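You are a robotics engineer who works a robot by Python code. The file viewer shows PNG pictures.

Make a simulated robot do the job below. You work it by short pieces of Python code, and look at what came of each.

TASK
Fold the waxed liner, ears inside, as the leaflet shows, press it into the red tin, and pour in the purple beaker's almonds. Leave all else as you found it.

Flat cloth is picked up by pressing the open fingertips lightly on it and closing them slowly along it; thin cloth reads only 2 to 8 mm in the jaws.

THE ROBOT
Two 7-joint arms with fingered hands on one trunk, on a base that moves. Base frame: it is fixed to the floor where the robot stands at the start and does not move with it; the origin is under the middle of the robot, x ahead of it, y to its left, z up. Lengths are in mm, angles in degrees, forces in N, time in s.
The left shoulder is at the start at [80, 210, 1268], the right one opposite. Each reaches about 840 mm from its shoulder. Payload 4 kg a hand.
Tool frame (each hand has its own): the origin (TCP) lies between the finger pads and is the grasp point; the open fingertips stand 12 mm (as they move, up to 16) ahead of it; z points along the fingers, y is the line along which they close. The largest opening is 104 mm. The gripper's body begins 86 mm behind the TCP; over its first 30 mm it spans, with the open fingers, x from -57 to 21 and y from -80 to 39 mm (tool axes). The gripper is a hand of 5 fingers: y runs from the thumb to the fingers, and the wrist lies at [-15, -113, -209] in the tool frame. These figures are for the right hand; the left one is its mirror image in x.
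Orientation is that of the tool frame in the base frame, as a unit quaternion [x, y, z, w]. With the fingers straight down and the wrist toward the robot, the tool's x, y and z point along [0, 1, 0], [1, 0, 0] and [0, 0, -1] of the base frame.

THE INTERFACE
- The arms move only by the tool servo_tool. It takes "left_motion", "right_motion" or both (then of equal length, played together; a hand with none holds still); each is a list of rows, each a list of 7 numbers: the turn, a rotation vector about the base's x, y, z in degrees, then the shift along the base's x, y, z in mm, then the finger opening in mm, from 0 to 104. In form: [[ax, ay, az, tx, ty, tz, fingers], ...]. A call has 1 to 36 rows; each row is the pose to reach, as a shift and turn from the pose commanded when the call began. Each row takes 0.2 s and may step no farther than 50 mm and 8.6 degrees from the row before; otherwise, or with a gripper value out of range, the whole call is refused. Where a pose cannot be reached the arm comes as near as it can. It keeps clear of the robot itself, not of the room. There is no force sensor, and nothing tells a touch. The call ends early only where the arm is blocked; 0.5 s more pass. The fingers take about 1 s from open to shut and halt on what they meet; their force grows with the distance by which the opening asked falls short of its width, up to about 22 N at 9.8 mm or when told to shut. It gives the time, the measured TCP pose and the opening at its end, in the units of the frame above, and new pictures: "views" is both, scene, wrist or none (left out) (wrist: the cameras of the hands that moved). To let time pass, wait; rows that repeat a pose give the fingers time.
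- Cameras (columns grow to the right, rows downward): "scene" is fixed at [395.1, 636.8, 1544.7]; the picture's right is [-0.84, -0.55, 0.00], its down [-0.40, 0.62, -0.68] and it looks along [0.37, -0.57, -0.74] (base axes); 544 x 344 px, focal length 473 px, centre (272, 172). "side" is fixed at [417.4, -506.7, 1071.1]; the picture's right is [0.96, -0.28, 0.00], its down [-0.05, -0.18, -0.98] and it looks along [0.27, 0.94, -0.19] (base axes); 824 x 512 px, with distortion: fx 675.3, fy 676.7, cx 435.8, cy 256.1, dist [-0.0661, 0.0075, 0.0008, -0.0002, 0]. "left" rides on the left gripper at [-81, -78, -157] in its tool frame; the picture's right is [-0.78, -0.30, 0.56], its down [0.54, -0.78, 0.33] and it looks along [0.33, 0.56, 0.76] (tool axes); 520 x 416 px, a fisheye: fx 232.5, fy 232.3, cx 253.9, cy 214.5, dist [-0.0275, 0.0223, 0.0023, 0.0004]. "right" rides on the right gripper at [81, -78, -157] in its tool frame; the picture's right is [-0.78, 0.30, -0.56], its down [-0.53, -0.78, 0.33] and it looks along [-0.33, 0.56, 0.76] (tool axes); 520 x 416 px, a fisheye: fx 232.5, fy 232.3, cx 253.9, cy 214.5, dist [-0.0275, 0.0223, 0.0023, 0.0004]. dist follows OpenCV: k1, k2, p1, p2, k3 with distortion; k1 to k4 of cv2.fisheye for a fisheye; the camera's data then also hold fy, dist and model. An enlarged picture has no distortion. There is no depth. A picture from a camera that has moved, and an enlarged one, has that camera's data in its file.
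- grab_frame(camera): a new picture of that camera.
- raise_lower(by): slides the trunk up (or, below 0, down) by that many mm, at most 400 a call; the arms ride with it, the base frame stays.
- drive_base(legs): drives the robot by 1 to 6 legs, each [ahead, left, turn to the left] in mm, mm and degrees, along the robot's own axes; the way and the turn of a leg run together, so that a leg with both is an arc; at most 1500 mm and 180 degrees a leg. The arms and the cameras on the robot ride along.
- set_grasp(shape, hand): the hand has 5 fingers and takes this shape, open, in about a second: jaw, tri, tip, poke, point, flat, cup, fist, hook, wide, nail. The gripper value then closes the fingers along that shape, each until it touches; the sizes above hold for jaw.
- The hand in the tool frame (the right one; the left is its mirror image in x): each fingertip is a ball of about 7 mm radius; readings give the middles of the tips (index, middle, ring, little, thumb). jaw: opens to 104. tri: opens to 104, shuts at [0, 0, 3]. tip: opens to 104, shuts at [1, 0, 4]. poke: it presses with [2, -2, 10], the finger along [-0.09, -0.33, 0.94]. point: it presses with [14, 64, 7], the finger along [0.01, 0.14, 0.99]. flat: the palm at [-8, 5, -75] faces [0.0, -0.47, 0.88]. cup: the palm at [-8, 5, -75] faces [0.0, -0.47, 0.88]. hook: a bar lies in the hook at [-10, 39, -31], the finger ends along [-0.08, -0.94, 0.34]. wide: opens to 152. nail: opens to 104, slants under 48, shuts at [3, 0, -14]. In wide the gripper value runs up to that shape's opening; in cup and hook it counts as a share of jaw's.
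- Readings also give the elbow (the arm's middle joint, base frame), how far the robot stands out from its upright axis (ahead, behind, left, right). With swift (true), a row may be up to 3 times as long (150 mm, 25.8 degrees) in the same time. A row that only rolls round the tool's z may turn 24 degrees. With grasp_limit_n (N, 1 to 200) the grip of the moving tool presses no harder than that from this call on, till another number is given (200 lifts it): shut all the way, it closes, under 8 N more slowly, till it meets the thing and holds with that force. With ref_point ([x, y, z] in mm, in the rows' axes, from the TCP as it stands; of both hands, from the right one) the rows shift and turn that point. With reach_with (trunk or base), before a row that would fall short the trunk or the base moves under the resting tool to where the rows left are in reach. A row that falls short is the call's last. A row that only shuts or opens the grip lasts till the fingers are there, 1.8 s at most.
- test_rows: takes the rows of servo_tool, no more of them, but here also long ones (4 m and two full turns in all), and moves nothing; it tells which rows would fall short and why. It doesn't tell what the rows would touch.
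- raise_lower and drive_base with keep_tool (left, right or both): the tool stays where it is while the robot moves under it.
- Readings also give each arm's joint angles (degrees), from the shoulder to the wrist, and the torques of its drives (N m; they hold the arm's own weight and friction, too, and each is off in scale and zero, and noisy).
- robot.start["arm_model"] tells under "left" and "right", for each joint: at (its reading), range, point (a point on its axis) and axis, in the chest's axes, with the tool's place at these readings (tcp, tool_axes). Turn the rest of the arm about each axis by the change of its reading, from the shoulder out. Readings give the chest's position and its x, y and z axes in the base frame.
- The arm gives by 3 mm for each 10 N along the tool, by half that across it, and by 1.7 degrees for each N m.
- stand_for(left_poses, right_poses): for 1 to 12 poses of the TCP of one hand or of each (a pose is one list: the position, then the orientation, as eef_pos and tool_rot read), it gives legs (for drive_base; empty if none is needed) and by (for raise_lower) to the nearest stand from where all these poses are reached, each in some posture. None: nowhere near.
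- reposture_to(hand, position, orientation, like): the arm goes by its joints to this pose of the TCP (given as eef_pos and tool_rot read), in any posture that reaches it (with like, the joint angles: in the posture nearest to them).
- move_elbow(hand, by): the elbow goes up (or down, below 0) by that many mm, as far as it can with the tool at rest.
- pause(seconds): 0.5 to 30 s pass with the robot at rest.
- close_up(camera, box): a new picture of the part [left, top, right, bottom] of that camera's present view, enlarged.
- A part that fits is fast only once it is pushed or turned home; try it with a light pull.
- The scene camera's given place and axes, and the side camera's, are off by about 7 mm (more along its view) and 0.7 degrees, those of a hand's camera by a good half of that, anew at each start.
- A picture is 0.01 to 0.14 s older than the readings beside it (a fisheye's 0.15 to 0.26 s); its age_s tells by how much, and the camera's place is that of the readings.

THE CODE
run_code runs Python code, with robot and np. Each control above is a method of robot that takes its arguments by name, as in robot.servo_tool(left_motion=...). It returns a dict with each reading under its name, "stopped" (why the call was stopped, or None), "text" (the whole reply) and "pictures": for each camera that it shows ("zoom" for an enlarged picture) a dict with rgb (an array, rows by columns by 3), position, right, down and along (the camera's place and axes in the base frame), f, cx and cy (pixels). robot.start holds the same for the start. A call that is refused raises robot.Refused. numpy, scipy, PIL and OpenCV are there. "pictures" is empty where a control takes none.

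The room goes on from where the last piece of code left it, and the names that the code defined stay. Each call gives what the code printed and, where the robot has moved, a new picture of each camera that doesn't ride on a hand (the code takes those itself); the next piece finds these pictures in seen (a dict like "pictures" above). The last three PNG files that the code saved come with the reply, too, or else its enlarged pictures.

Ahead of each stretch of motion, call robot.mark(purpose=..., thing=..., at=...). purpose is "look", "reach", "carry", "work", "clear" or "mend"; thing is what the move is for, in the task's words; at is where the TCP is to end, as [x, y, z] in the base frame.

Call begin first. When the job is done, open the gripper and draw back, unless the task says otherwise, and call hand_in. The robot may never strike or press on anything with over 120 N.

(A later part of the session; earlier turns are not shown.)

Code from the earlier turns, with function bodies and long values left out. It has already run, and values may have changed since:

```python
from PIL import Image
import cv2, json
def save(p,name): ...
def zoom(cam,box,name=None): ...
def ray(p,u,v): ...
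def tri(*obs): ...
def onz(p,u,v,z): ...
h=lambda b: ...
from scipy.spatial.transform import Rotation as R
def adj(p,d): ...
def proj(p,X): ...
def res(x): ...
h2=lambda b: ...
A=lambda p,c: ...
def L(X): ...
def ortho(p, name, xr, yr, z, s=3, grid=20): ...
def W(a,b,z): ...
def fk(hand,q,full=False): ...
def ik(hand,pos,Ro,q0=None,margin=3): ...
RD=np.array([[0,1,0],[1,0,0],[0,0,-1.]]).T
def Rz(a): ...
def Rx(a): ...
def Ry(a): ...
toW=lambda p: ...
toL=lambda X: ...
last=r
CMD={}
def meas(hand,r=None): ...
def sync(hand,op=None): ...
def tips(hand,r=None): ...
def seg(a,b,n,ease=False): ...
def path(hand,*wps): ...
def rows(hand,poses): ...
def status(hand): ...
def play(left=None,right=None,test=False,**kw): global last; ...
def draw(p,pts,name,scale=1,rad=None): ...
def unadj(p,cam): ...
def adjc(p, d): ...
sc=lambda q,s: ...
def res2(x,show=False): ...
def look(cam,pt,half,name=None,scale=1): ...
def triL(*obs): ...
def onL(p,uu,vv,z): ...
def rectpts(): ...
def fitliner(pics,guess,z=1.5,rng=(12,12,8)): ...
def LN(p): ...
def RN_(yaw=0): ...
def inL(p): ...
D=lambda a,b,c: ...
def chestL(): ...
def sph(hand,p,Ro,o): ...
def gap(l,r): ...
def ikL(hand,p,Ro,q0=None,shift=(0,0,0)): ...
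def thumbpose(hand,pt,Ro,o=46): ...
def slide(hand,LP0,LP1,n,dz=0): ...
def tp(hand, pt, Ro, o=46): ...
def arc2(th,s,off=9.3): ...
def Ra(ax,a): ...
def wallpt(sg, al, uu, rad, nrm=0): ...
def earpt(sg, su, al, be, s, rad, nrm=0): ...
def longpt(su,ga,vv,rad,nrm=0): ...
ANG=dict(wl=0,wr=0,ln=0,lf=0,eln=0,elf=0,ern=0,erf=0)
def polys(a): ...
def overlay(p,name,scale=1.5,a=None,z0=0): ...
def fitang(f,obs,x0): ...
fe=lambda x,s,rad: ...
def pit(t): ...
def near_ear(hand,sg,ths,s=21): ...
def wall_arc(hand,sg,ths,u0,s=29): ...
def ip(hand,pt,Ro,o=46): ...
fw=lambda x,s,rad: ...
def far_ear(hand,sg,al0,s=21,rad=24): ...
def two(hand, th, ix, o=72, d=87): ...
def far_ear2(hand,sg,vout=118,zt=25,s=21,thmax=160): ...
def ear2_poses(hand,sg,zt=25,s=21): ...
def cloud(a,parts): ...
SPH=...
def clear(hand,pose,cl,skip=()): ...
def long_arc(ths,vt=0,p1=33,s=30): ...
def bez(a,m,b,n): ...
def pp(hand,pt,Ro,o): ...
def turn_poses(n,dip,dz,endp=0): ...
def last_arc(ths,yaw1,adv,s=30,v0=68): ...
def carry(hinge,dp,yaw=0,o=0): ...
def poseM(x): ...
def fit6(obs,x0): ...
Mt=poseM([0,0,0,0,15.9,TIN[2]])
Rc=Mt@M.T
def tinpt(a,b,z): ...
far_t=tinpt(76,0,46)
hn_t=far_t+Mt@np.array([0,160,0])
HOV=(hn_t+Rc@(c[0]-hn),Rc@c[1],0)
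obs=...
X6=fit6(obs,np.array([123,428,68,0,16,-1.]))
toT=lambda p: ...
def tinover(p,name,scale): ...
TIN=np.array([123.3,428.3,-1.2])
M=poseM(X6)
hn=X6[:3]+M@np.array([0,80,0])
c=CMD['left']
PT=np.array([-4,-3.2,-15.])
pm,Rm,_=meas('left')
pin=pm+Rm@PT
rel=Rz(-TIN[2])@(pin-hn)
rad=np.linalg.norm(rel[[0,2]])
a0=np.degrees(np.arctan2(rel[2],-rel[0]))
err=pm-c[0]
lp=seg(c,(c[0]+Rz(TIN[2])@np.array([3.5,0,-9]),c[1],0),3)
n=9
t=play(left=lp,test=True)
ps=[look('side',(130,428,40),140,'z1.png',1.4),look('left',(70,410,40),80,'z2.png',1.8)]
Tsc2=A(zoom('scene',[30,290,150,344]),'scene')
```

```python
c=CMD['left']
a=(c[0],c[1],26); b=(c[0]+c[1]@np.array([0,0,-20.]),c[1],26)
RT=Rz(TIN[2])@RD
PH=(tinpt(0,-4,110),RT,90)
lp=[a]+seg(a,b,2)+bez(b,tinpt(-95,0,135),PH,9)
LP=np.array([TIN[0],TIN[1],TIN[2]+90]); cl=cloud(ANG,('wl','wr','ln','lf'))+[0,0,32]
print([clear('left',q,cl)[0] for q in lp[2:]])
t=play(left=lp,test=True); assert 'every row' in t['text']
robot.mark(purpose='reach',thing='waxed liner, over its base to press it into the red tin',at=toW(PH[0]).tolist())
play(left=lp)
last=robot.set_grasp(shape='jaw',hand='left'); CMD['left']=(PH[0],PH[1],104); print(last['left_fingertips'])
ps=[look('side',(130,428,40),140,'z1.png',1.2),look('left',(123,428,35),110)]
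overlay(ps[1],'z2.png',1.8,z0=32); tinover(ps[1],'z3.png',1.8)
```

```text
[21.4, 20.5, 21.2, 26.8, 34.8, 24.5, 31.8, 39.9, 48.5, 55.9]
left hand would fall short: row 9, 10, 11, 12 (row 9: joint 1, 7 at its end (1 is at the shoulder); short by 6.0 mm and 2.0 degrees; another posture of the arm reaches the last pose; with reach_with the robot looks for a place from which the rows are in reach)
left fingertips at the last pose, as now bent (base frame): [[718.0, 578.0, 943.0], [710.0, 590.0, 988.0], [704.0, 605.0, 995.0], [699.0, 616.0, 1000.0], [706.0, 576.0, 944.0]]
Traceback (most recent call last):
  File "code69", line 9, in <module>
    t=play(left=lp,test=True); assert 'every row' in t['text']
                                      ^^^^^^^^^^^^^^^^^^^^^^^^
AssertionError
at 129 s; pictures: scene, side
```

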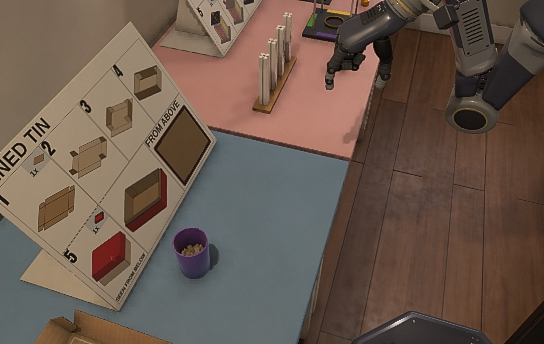

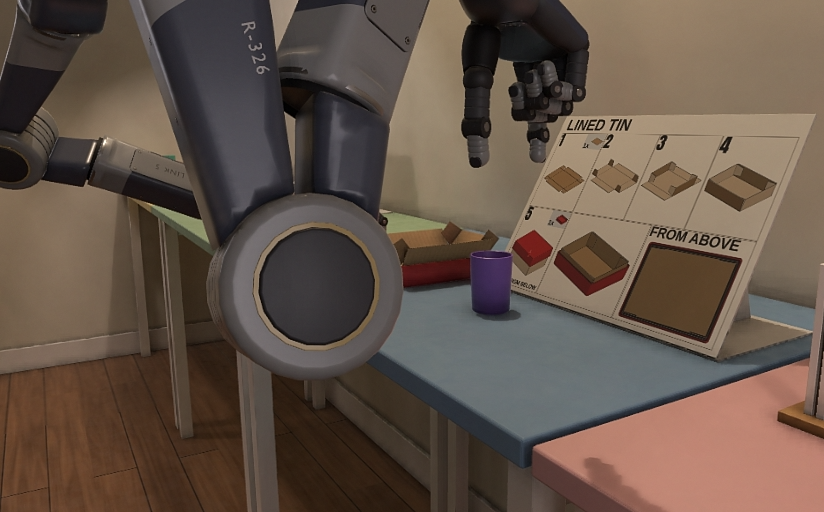

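```python
print(toL(last['left_elbow']))
def tt(name,lp):
    r_=robot.test_rows(left_motion=rows('left',lp)); print(name,r_['text'].split('\n')[0][:230])
base=[a]+seg(a,b,2)
for nm,mid in (('pitch first',(np.array([10,430,125.]),RT,60)),('pitch back',(np.array([-60,430,125.]),RT,60)),('right',(np.array([-20,380,135.]),RT,60)),('yaw+',(np.array([20,430,125.]),Rz(25)@RT,60)),('yaw-',(np.array([20,430,125.]),Rz(-25)@RT,60)),('fwd',(np.array([120,430,125.]),Ry(-35)@RT,60))):
    tt(nm,base+seg(b,mid,8)+seg(mid,PH,6)+seg(PH,(tinpt(0,-4,10),RT,90),4))
```

```text
[-470.6  482.6  234.2]
pitch first left hand would fall short: row 12, 13, 14, 15, 16, 17, 18, 19, 20, 21 (row 12: joint 1, 7 at its end (1 is at the shoulder); short by 18.0 mm and 0.0 degrees; another posture of the arm reaches the last pose; with reach_with the 
pitch back left hand would fall short: row 14, 15, 16, 17, 18, 19, 20, 21 (row 14: joint 1, 7 at its end (1 is at the shoulder); short by 20.0 mm and 0.0 degrees; another posture of the arm reaches the last pose; with reach_with the robot lo
right every row is in reach
yaw+ left hand would fall short: row 8, 9, 10, 11, 12, 13, 14 (row 8: joint 5 at its end (1 is at the shoulder); short by 6.0 mm and 4.0 degrees; another posture of the arm reaches the last pose; with reach_with the robot looks for a p
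yaw- left hand would fall short: row 14, 15, 16, 17, 18, 19, 20, 21 (row 14: joint 1, 7 at its end (1 is at the shoulder); short by 6.0 mm and 1.0 degrees; another posture of the arm reaches the last pose; with reach_with the robot loo
fwd left hand would fall short: row 14, 15, 16, 17, 18, 19, 20, 21 (row 14: joint 1, 7 at its end (1 is at the shoulder); short by 4.0 mm and 7.0 degrees; another posture of the arm reaches the last pose; with reach_with the robot loo
at 129 s; pictures: scene, side
```

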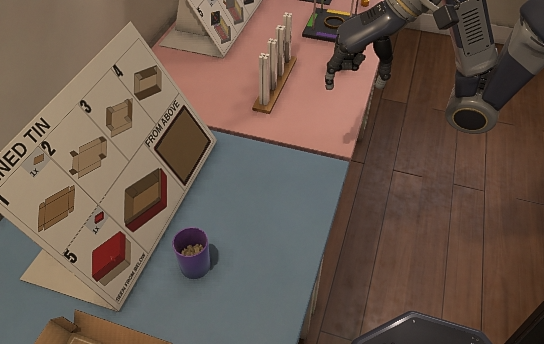

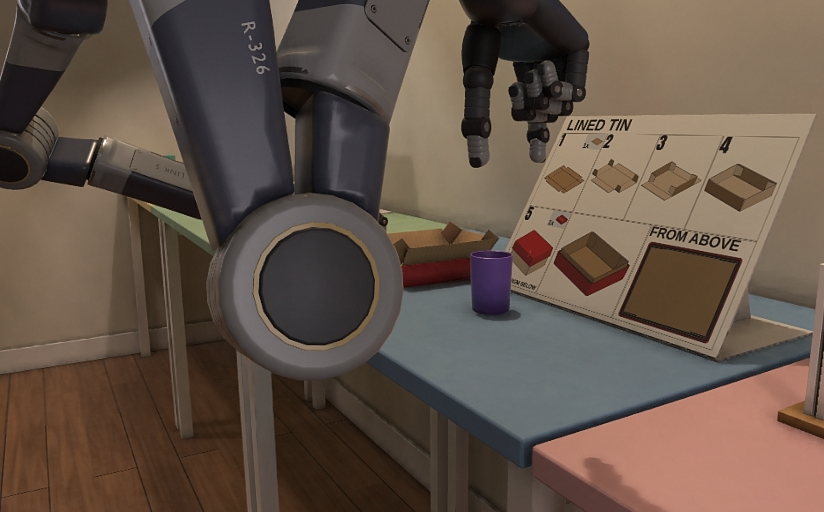

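```python
def bez2(a,m,b,n,fr=0.6):
    rv=R.from_matrix(b[1]@a[1].T).as_rotvec(); out=[]
    for i in range(1,n+1):
        s_=i/n; t=0.5*s_+0.5*(3*s_*s_-2*s_**3); w=min(1,s_/fr)
        out.append(((1-t)**2*a[0]+2*t*(1-t)*np.array(m,float)+t*t*b[0],R.from_rotvec(rv*w).as_matrix()@a[1],a[2]+(b[2]-a[2])*t))
    return out
ok=None
for m in((-20,390,150),(-40,360,150),(-60,330,155),(-90,320,155)):
  for fr in(0.8,0.55):
    lp=base+bez2(b,m,PH,13,fr)
    r_=robot.test_rows(left_motion=rows('left',lp+seg(PH,(tinpt(0,-4,10),RT,90),4))); good='every row' in r_['text']
    q=last['left_joint angles']
    for P_ in lp[1:]: q=ikL('left',P_[0],P_[1],q)[0]
    print(m,fr,good,min(clear('left',q_,cl)[0] for q_ in lp[2:]),q)
    if good and ok is None: ok=lp
```

```text
(-20, 390, 150) 0.8 False 21.4 [-104.   -58.9   90.    85.9   51.1  -40.6   14.1]
(-20, 390, 150) 0.55 False 21.4 [-104.   -51.4  100.1   81.  -117.6   43.7  169. ]
(-40, 360, 150) 0.8 True 21.4 [-104.   -58.9   90.    85.9   51.1  -40.6   14.1]
(-40, 360, 150) 0.55 True 21.4 [-104.   -58.9   90.    85.9   51.1  -40.6   14.1]
(-60, 330, 155) 0.8 True 21.4 [-104.   -58.9   90.    85.9   51.1  -40.6   14.1]
(-60, 330, 155) 0.55 True 21.4 [-104.   -58.9   90.    85.9   51.1  -40.6   14.1]
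(-90, 320, 155) 0.8 True 21.4 [-104.   -58.9   90.    85.9   51.1  -40.6   14.1]
(-90, 320, 155) 0.55 True 21.4 [-104.   -58.9   90.    85.9   51.1  -40.6   14.1]
at 129 s; pictures: scene, side
```

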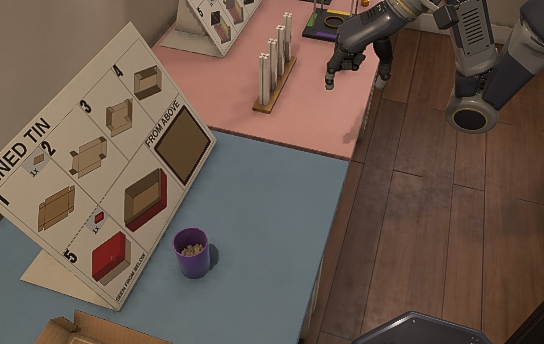

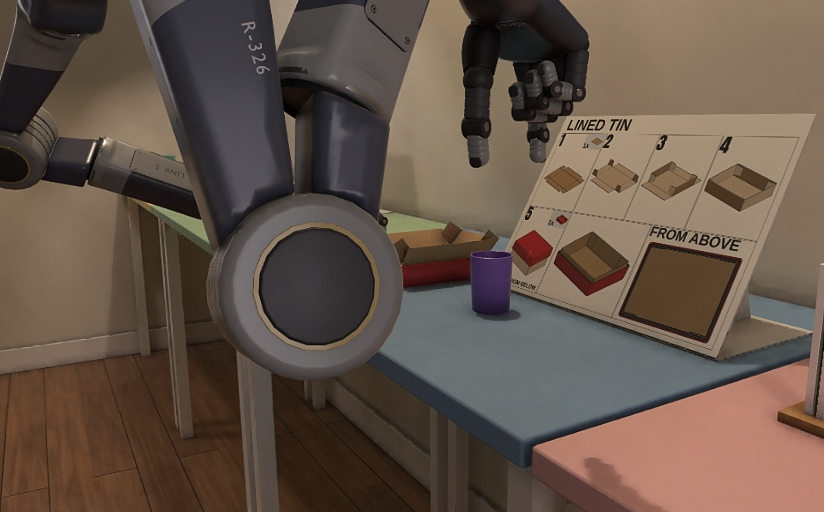

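```python
cch,Rch=chestL()
def fkL(hand,q):
    T_,Ro,pts=fk(hand,q,True); return cch+Rch@T_,Rch@Ro,cch+pts@Rch.T
leaf=np.array([(167+148*t,v_,265*t) for t in np.linspace(0,1,25) for v_ in np.linspace(-118,300,30)])
beak=np.array([(81+29*np.cos(a_),183+29*np.sin(a_),z_) for a_ in np.linspace(0,6.28,20) for z_ in np.linspace(0,80,9)])
for up in((0,0,25),(-10,0,50)):
  b2=(b[0]+up,b[1],40)
  q0=ikL('left',b2[0],b2[1])[0]
  for zt_ in(125,):
    q1=ikL('left',tinpt(0,-4,zt_),RT,[26,40,-7,60,19,-70,-25])[0]; print(b2[0],q0,q1)
    for t in np.linspace(0,1,11):
        p_,R_,pts=fkL('left',q0+(q1-q0)*t); P_=(p_,R_,40)
        print('  ',p_,'liner',clear('left',P_,cl),'leaf',clear('left',P_,leaf)[0],'beak',clear('left',P_,beak)[0],'minz',round(float((sph('left',*P_)[:,2]-SPH[:,3]).min())),'elbow',pts[3])
```

```text
[ 21.8 435.3  87.3] [-74.  -52.5  55.8  96.1 -74.9 -16.7 127.8] [ 26.4  37.4  -6.5  75.8  16.4 -78.  -18.8]
   [ 21.9 435.2  87.3] liner (24.3, 0) leaf 213.1 beak 225.8 minz 56 elbow [-473.8  514.3  275.3]
   [-10.3 452.7  34.7] liner (9.4, 4) leaf 228.9 beak 219.2 minz 7 elbow [-499.5  471.2  240.2]
   [-37.8 450.2 -13.5] liner (30.6, 24) leaf 235.4 beak 201.2 minz -35 elbow [-509.9  423.   209.9]
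   [-53.5 429.8 -51.9] liner (50.3, 6) leaf 233.0 beak 175.1 minz -66 elbow [-504.2  374.8  184.9]
   [-52.3 398.3 -75.4] liner (57.6, 6) leaf 209.4 beak 140.1 minz -82 elbow [-483.2  331.8  166. ]
   [-33.  365.7 -80.2] liner (42.9, 7) leaf 172.7 beak 100.2 minz -79 elbow [-449.2  298.7  153.7]
   [  0.6 341.9 -65.3] liner (8.5, 12) leaf 127.1 beak 63.5 minz -60 elbow [-406.1  279.1  148.4]
   [ 41.1 334.4 -32.8] liner (-25.2, 12) leaf 88.7 beak 57.6 minz -28 elbow [-358.7  275.4  150.2]
   [ 79.8 346.5  13.1] liner (-7.0, 17) leaf 73.2 beak 94.9 minz 18 elbow [-312.5  288.2  159.3]
   [109.  377.7  67.4] liner (3.2, 1) leaf 91.0 beak 148.9 minz 73 elbow [-272.8  316.2  175.5]
   [123.2 424.3 125. ] liner (77.3, 1) leaf 129.5 beak 211.4 minz 130 elbow [-244.3  356.5  198.6]
[ 11.8 435.3 112.3] [ -52.3  -32.3   63.9  101.6 -120.9   11.5  152. ] [ 26.4  37.4  -6.5  75.8  16.4 -78.  -18.8]
   [ 11.9 435.2 112.3] liner (46.8, 0) leaf 229.8 beak 232.7 minz 81 elbow [-508.5  405.5  199.7]
   [ 24.1 435.1 114.5] liner (36.5, 0) leaf 227.1 beak 222.6 minz 78 elbow [-502.6  368.5  182.1]
   [ 34.8 448.6 113. ] liner (23.1, 1) leaf 222.1 beak 196.5 minz 74 elbow [-487.4  334.8  168. ]
   [ 42.9 465.9 102.7] liner (8.2, 1) leaf 214.9 beak 170.2 minz 65 elbow [-464.1  306.7  157.5]
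   [ 50.8 477.1  84.9] liner (-4.9, 1) leaf 206.1 beak 148.9 minz 52 elbow [-434.1  285.9  150.8]
   [ 61.9 477.2  66. ] liner (-8.4, 25) leaf 192.2 beak 134.7 minz 41 elbow [-399.6  274.   148.3]
   [ 77.6 466.6  53.9] liner (-4.2, 1) leaf 174.5 beak 129.0 minz 37 elbow [-362.9  271.8  149.8]
   [ 96.2 450.2  54.2] liner (12.9, 1) leaf 159.3 beak 134.2 minz 46 elbow [-326.5  279.7  155.7]
   [113.  434.5  68.2] liner (31.2, 1) leaf 152.4 beak 151.3 minz 67 elbow [-293.1  297.2  165.8]
   [123.2 424.8  93.4] liner (46.1, 1) leaf 138.7 beak 180.2 minz 97 elbow [-265.   323.4  180.1]
   [123.2 424.3 125. ] liner (77.3, 1) leaf 129.5 beak 211.4 minz 130 elbow [-244.3  356.5  198.6]
at 129 s; pictures: none, as the robot has not moved
```

```python
MID=(np.array([5,392,125.]),Rz(TIN[2])@Ry(-24)@RD,70)
lp=base+bez2(b,(-5,392,85),MID,6,0.9)
print([clear('left',q_,cl)[0] for q_ in lp[2:]])
t=play(left=lp,test=True); assert 'every row' in t['text']
robot.mark(purpose='reach',thing='waxed liner, over its base to press it into the red tin',at=toW(PH[0]).tolist())
play(left=lp); print(toL(last['left_elbow']))
ps=[look('side',(130,428,40),140,'z1.png',1.2),look('left',(123,428,35),110)]
tinover(ps[1],'z3.png',1.8)
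```

```text
[21.4, 26.6, 33.6, 43.6, 40.9, 49.0, 56.7]
every row is in reach
left fingertips at the last pose, as now bent (base frame): [[606.0, 515.0, 958.0], [581.0, 522.0, 997.0], [573.0, 536.0, 1003.0], [566.0, 547.0, 1007.0], [595.0, 513.0, 954.0]]
t 132.6 stopped None
left pos [  3.2 390.5 125. ] err [-1.8 -1.5 -0. ] rot err [-0.1  0.2 -0.1] open 69.9 / 70.0 idx [ 43.1 389.4 139.7] thumb [-36.3 391.  105.9]
   q [-40.0, -7.3, 67.9, 112.2, -144.9, 54.6, 149.7] tq [0.48, 0.9, -0.15, 5.92, 0.63, -1.03, 0.06]
[-439.3  297.6  155.1]
at 133 s; pictures: scene, side, z1.png, z3.png
```

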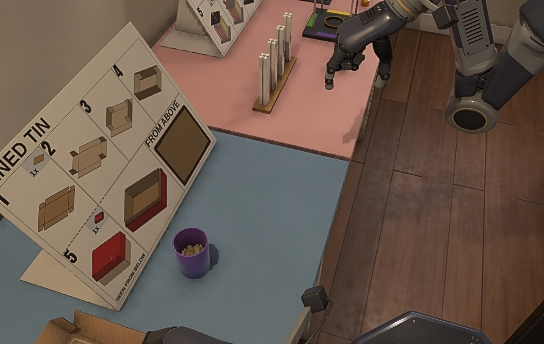

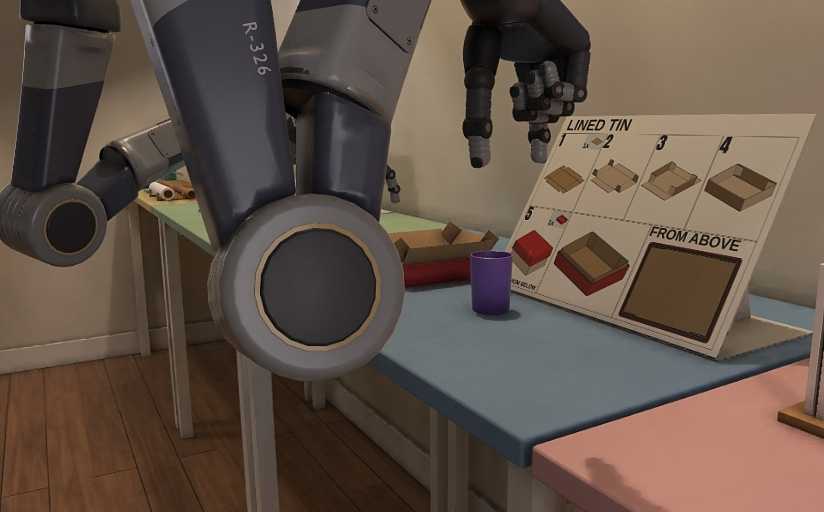

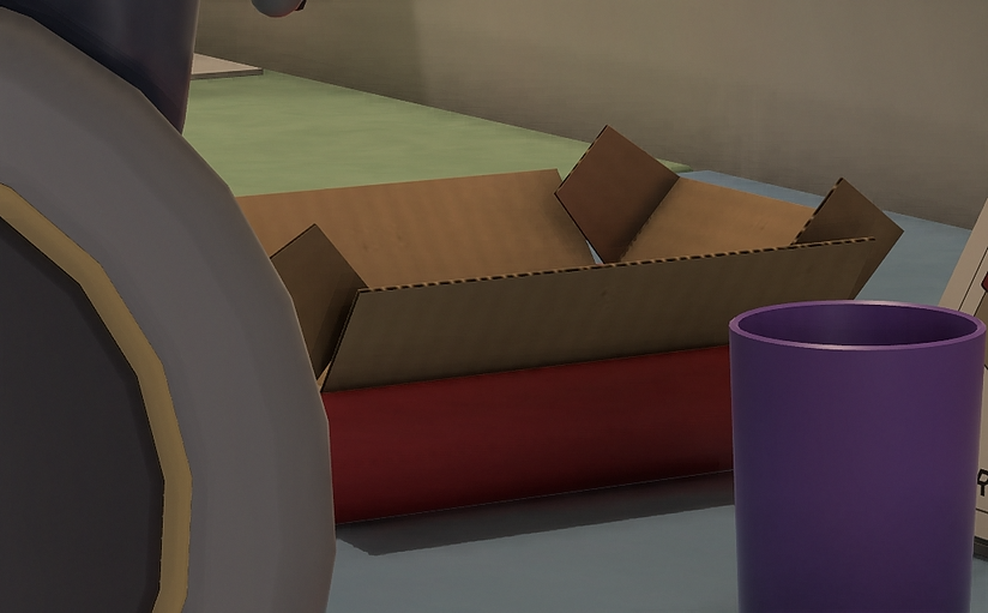

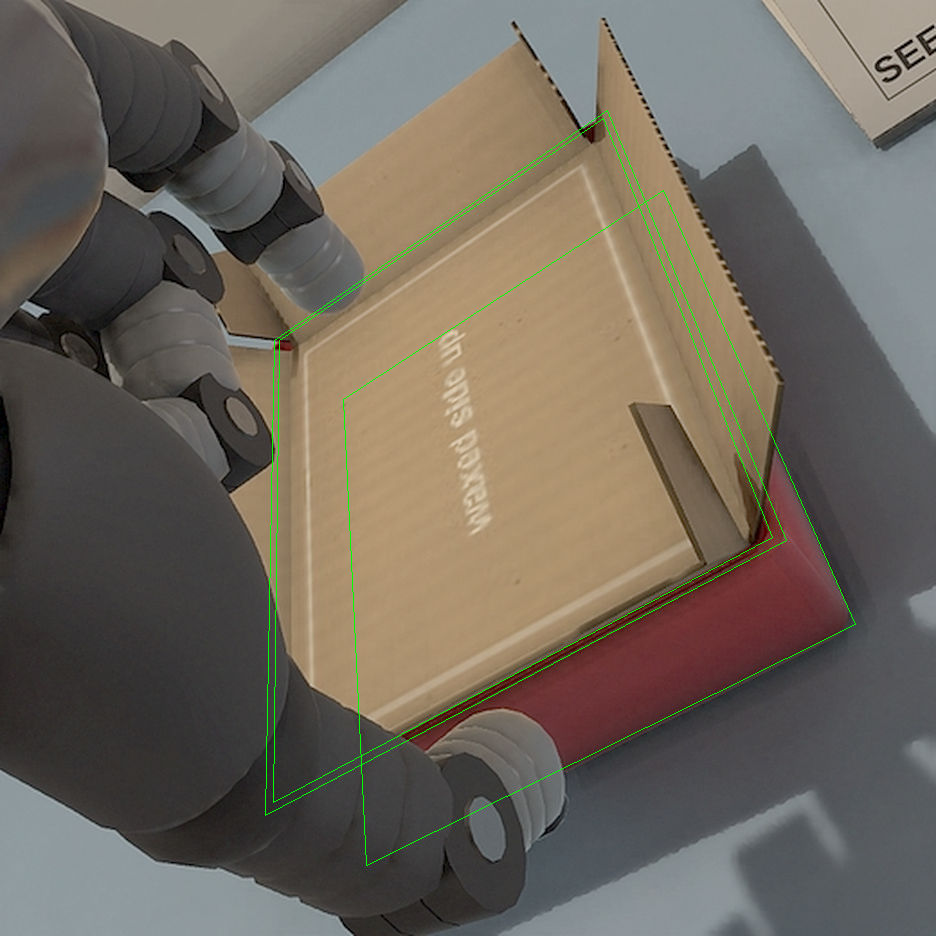

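```python
c=CMD['left']
for yaw in(0,-8,8):
    RT2=Rz(TIN[2]+yaw)@RD; PH=(tinpt(0,-4,105),RT2,90)
    lp=bez2(c,(80,415,135),PH,6,0.9)
    tt(yaw,lp+seg(PH,(tinpt(0,-4,8),RT2,90),4))
    q=last['left_joint angles']
    for P_ in lp+seg(PH,(tinpt(0,-4,8),RT2,90),4): q=ikL('left',P_[0],P_[1],q)[0]
    print(q,[clear('left',q_,cl)[0] for q_ in lp])
```

```text
0 every row is in reach
[  30.1   30.8  -13.2   62.7 -160.    58.1  157.7] [48.7, 41.0, 39.0, 42.9, 49.0, 52.9]
-8 every row is in reach
[  23.3   32.2    1.3   60.  -158.9   61.7  142. ] [48.7, 40.9, 39.0, 43.1, 49.3, 53.3]
8 left hand would fall short: row 6 (row 6: joint 5, 7 at its end (1 is at the shoulder); short by 7.0 mm and 2.0 degrees; another posture of the arm reaches the last pose; with reach_with the robot looks for a place from which the 
[  34.7   30.6  -22.    64.  -161.    56.1  169. ] [48.7, 40.9, 39.0, 43.1, 48.1, 50.6]
at 133 s; pictures: scene, side
```

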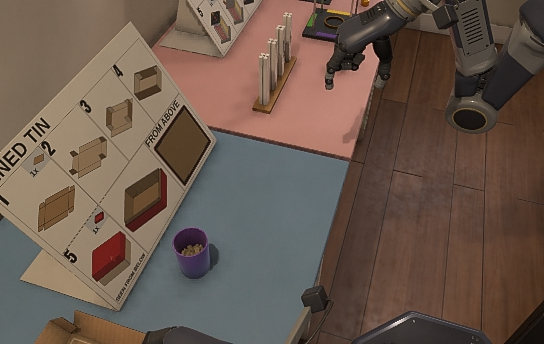

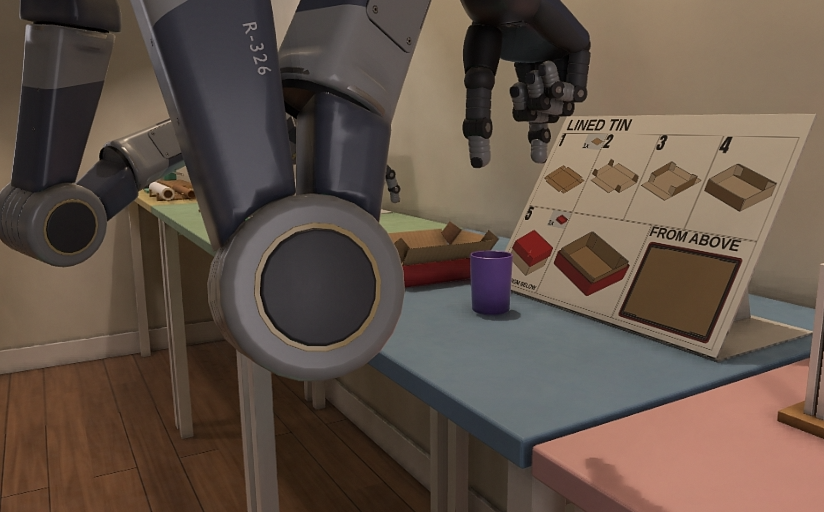

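```python
RT2=Rz(TIN[2]-5)@RD; PH=(tinpt(0,-4,105),RT2,104)
play(left=bez2(c,(80,415,135),PH,6,0.9))
last=robot.set_grasp(shape='jaw',hand='left'); print(last['left_fingertips'])
robot.mark(purpose='work',thing='waxed liner, press it into the red tin',at=toW(tinpt(0,-4,12)).tolist())
play(left=path('left',(tinpt(0,-4,62),RT2,88,3),(tinpt(0,-4,46),RT2,88,2),(tinpt(0,-4,31),RT2,88,5)))
print(last['left_fingertips'])
ps=[look('side',(130,428,40),140,'z1.png',1.2),look('left',(123,428,25),120,'z2.png',1.8)]
Tsc2=A(zoom('scene',[30,290,150,344]),'scene'); Image.fromarray(Tsc2['rgb']).resize((1088,688),Image.LANCZOS).save('z3.png')
```

```text
t 134.6 stopped None
left pos [122.1 423.3 104.2] err [-1.1 -1.  -0.8] rot err [-0.   0.   0.1] open 96.7 / 104.0 idx [179.9 417.8 101.5] thumb [ 63.5 429.5 101.6]
   q [21.6, 35.9, 2.9, 74.0, -163.9, 77.1, 151.3] tq [-0.27, 12.97, -0.27, 5.47, 0.36, -0.61, 0.06]
[[-6.4, 59.0, 2.7], [11.0, 56.3, 4.2], [26.8, 50.5, 2.0], [42.8, 47.5, -13.9], [0.0, -58.9, 2.6]]
t 137.9 stopped None
left pos [123.5 424.   31.2] err [ 0.3 -0.3  0.2] rot err [-0.  -0.2  0.1] open 87.1 / 88.0 idx [173.4 412.9  27.2] thumb [ 72.4 429.6  27.9]
   q [21.6, 31.8, 3.2, 65.4, -162.3, 65.0, 147.1] tq [-0.09, 10.92, -0.61, 5.39, 0.29, -0.35, 0.06]
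[[-5.8, 50.8, 4.1], [10.5, 52.5, 4.5], [27.2, 50.4, 0.2], [42.2, 47.8, -15.1], [0.1, -51.4, 3.1]]
at 138 s; pictures: scene, side, z1.png, z2.png, z3.png
```

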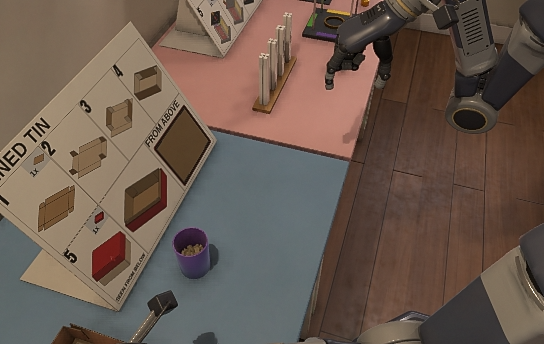

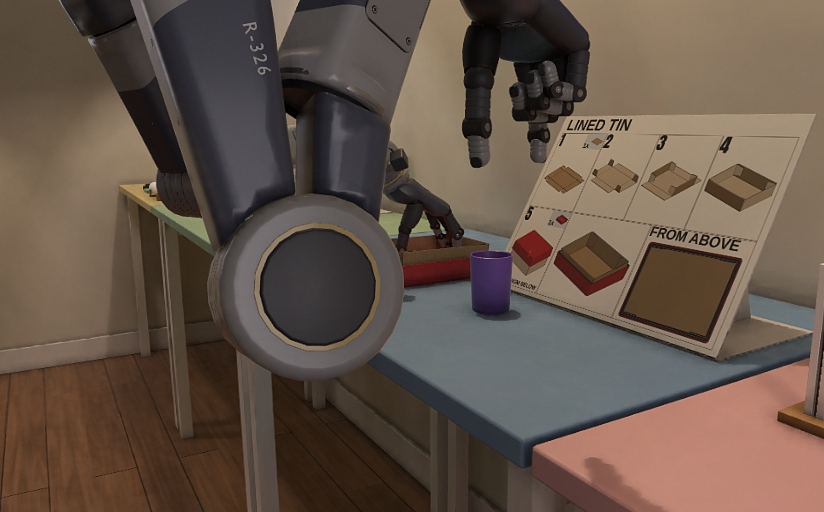

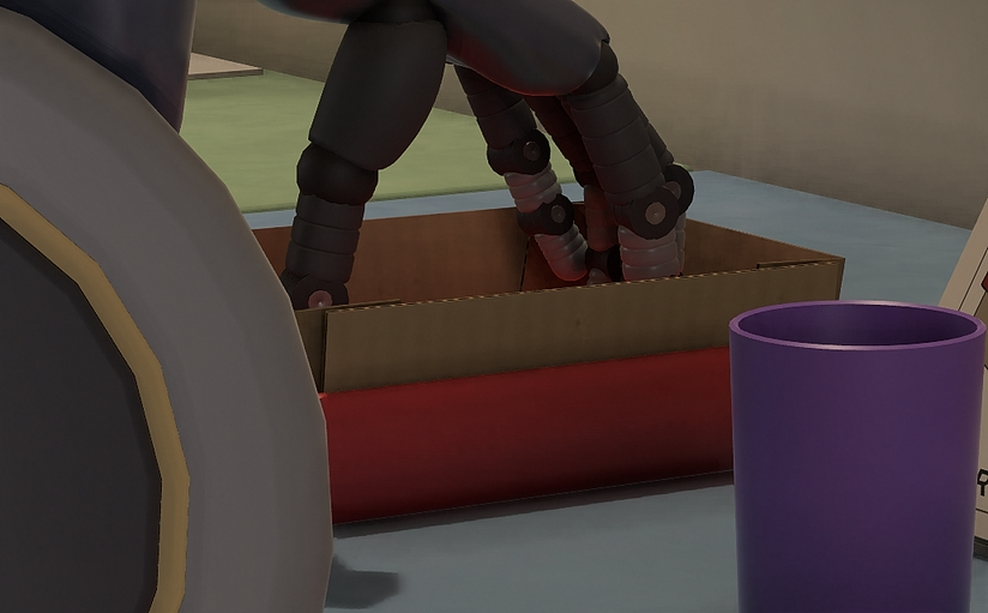

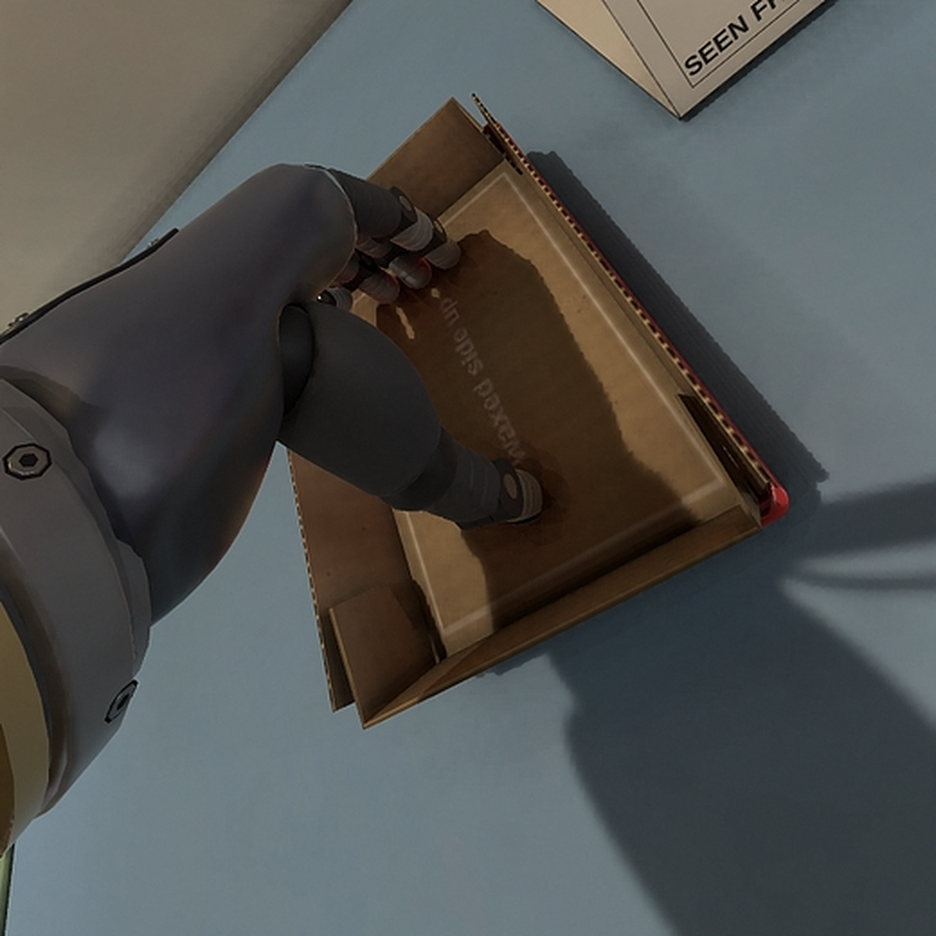

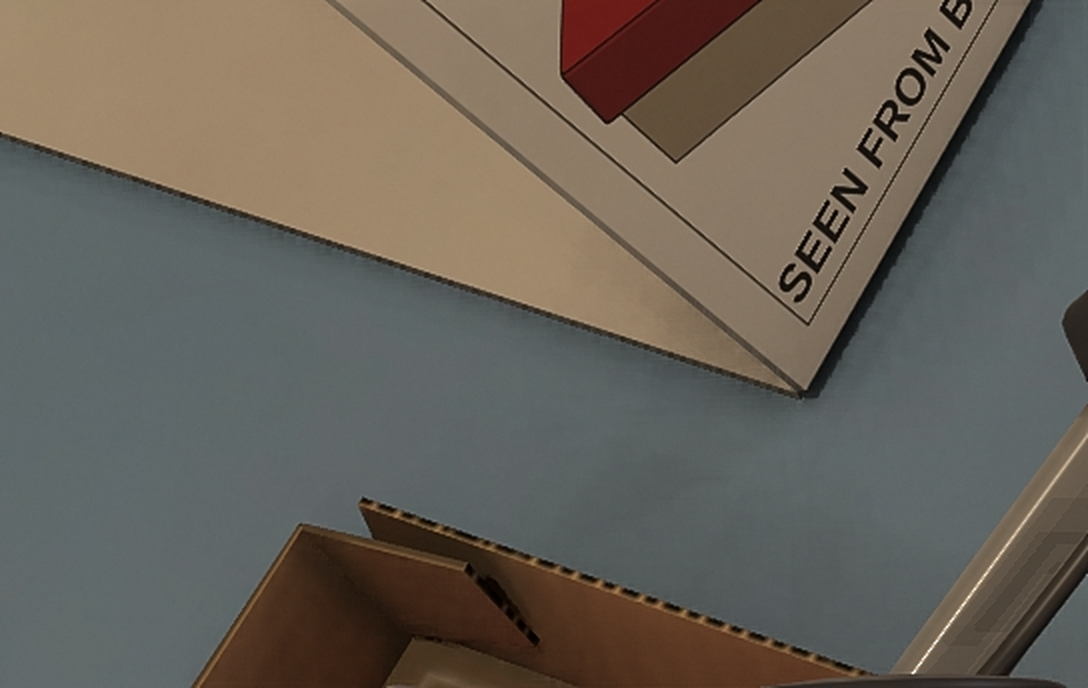

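```python
play(left=path('left',(tinpt(0,-4,17),RT2,88,4),(tinpt(0,-4,9.5),RT2,88,3),(tinpt(0,-4,9.5),RT2,88,1)))
print(tips('left'))
ps=[look('side',(130,428,30),120,'z1.png',1.2),look('left',(123,428,20),120,'z2.png',1.8)]
```

```text
t 139.6 stopped None
left pos [124.4 424.5  16.4] err [1.2 0.2 6.9] rot err [ 0.3 -0.9  0.1] open 85.4 / 88.0 idx [174.3 413.4  13. ] thumb [ 73.3 430.1  12.5]
   q [21.6, 31.2, 3.3, 63.1, -161.6, 61.7, 145.7] tq [-0.17, 5.86, -0.98, 1.3, -0.44, 0.4, -0.01]
[[174.3 413.4  13. ]
 [175.8 430.7  14.5]
 [177.4 446.3  17.1]
 [176.1 461.4  32.5]
 [ 73.3 430.1  12.5]]
at 140 s; pictures: scene, side, z1.png, z2.png
```

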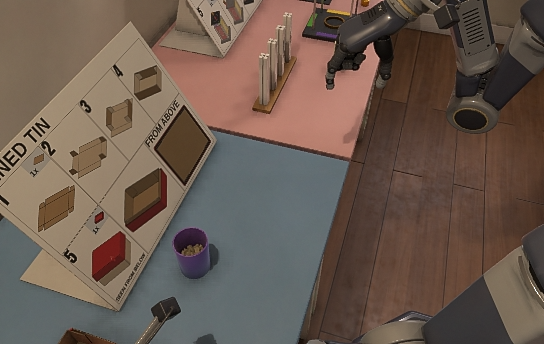

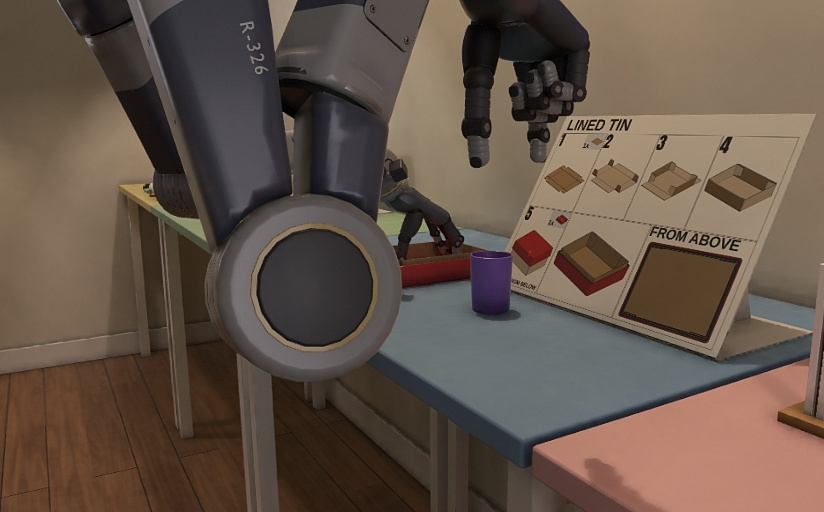

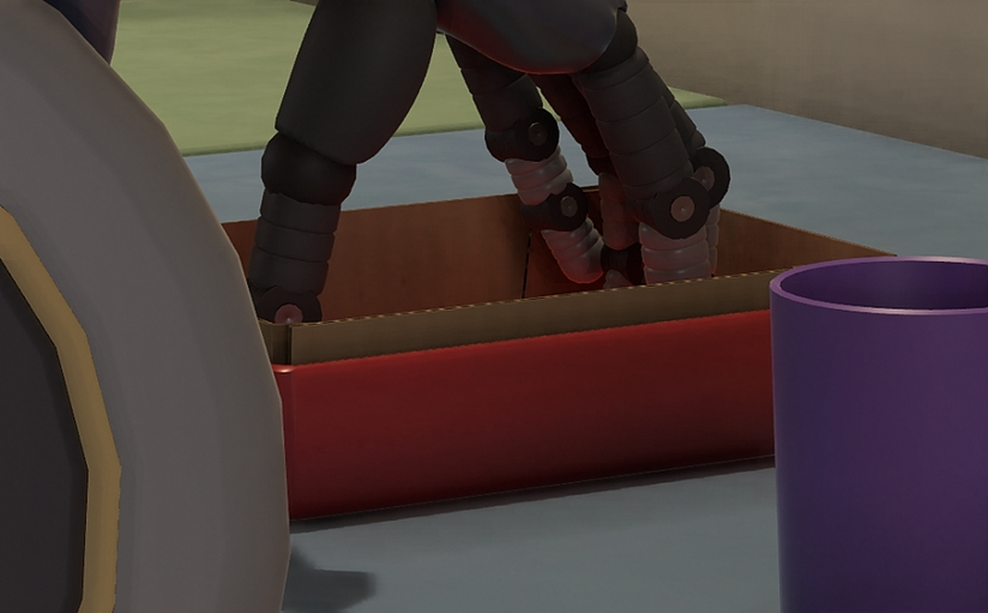

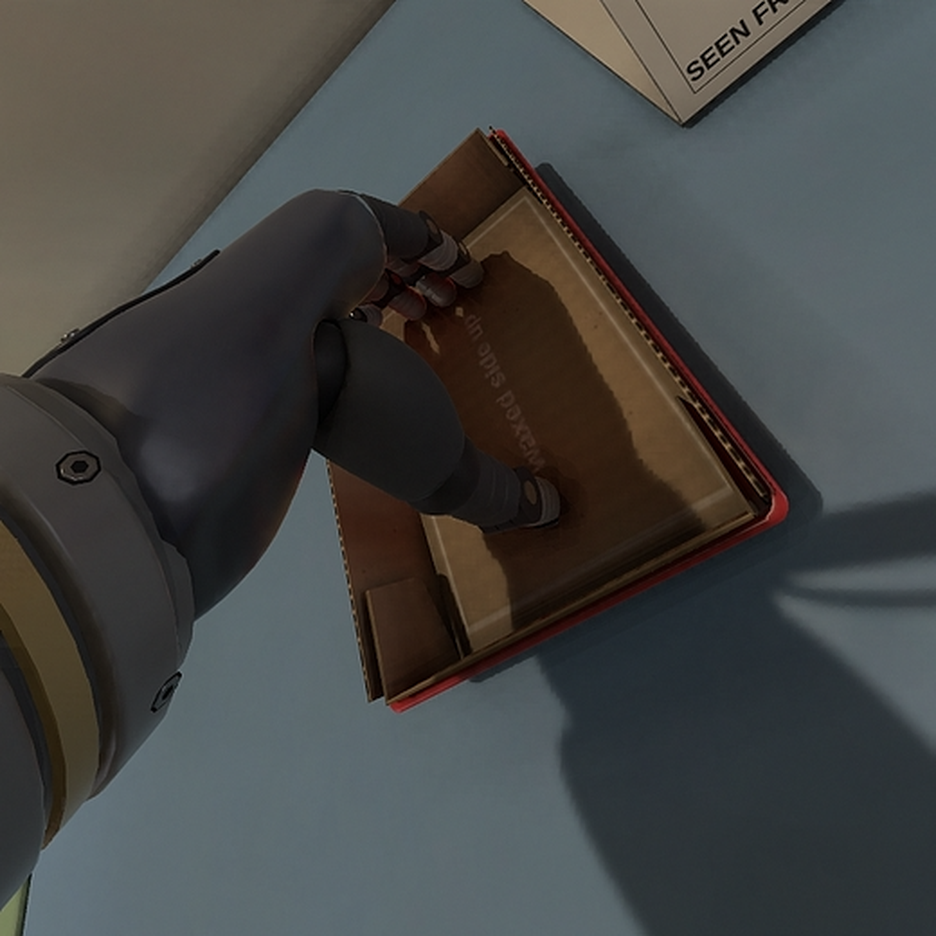

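```python
robot.mark(purpose='clear',thing='waxed liner in the red tin',at=toW(tinpt(-10,-8,95)).tolist())
play(left=path('left',(tinpt(0,-4,30),RT2,88,2),(tinpt(0,-4,62),RT2,88,2),(tinpt(-10,-8,95),RT2,92,2)))
ps=[look('side',(130,428,30),120,'z1.png',1.2),look('left',(123,428,20),100,'z2.png',1.8)]
bs=look('side',(81,183,40),70); bc=look('scene',(81,183,50),80)
im=np.zeros((520,824+816,3),np.uint8); im[:511,:824]=bs['rgb']; im[:516,824:]=np.array(Image.fromarray(bc['rgb']).resize((816,516),Image.LANCZOS)); Image.fromarray(im).save('z3.png')
```

```text
t 141.3 stopped None
left pos [112.7 420.8  96. ] err [-0.4  0.3  1. ] rot err [0.  0.  0.1] open 92.6 / 92.0 idx [164.8 409.3  92. ] thumb [ 59.1 426.5  92.9]
   q [21.6, 33.4, 2.7, 76.0, -163.7, 76.6, 151.3] tq [0.04, 12.17, -0.44, 5.26, 0.45, -0.57, 0.06]
at 141 s; pictures: scene, side, z1.png, z2.png, z3.png
```

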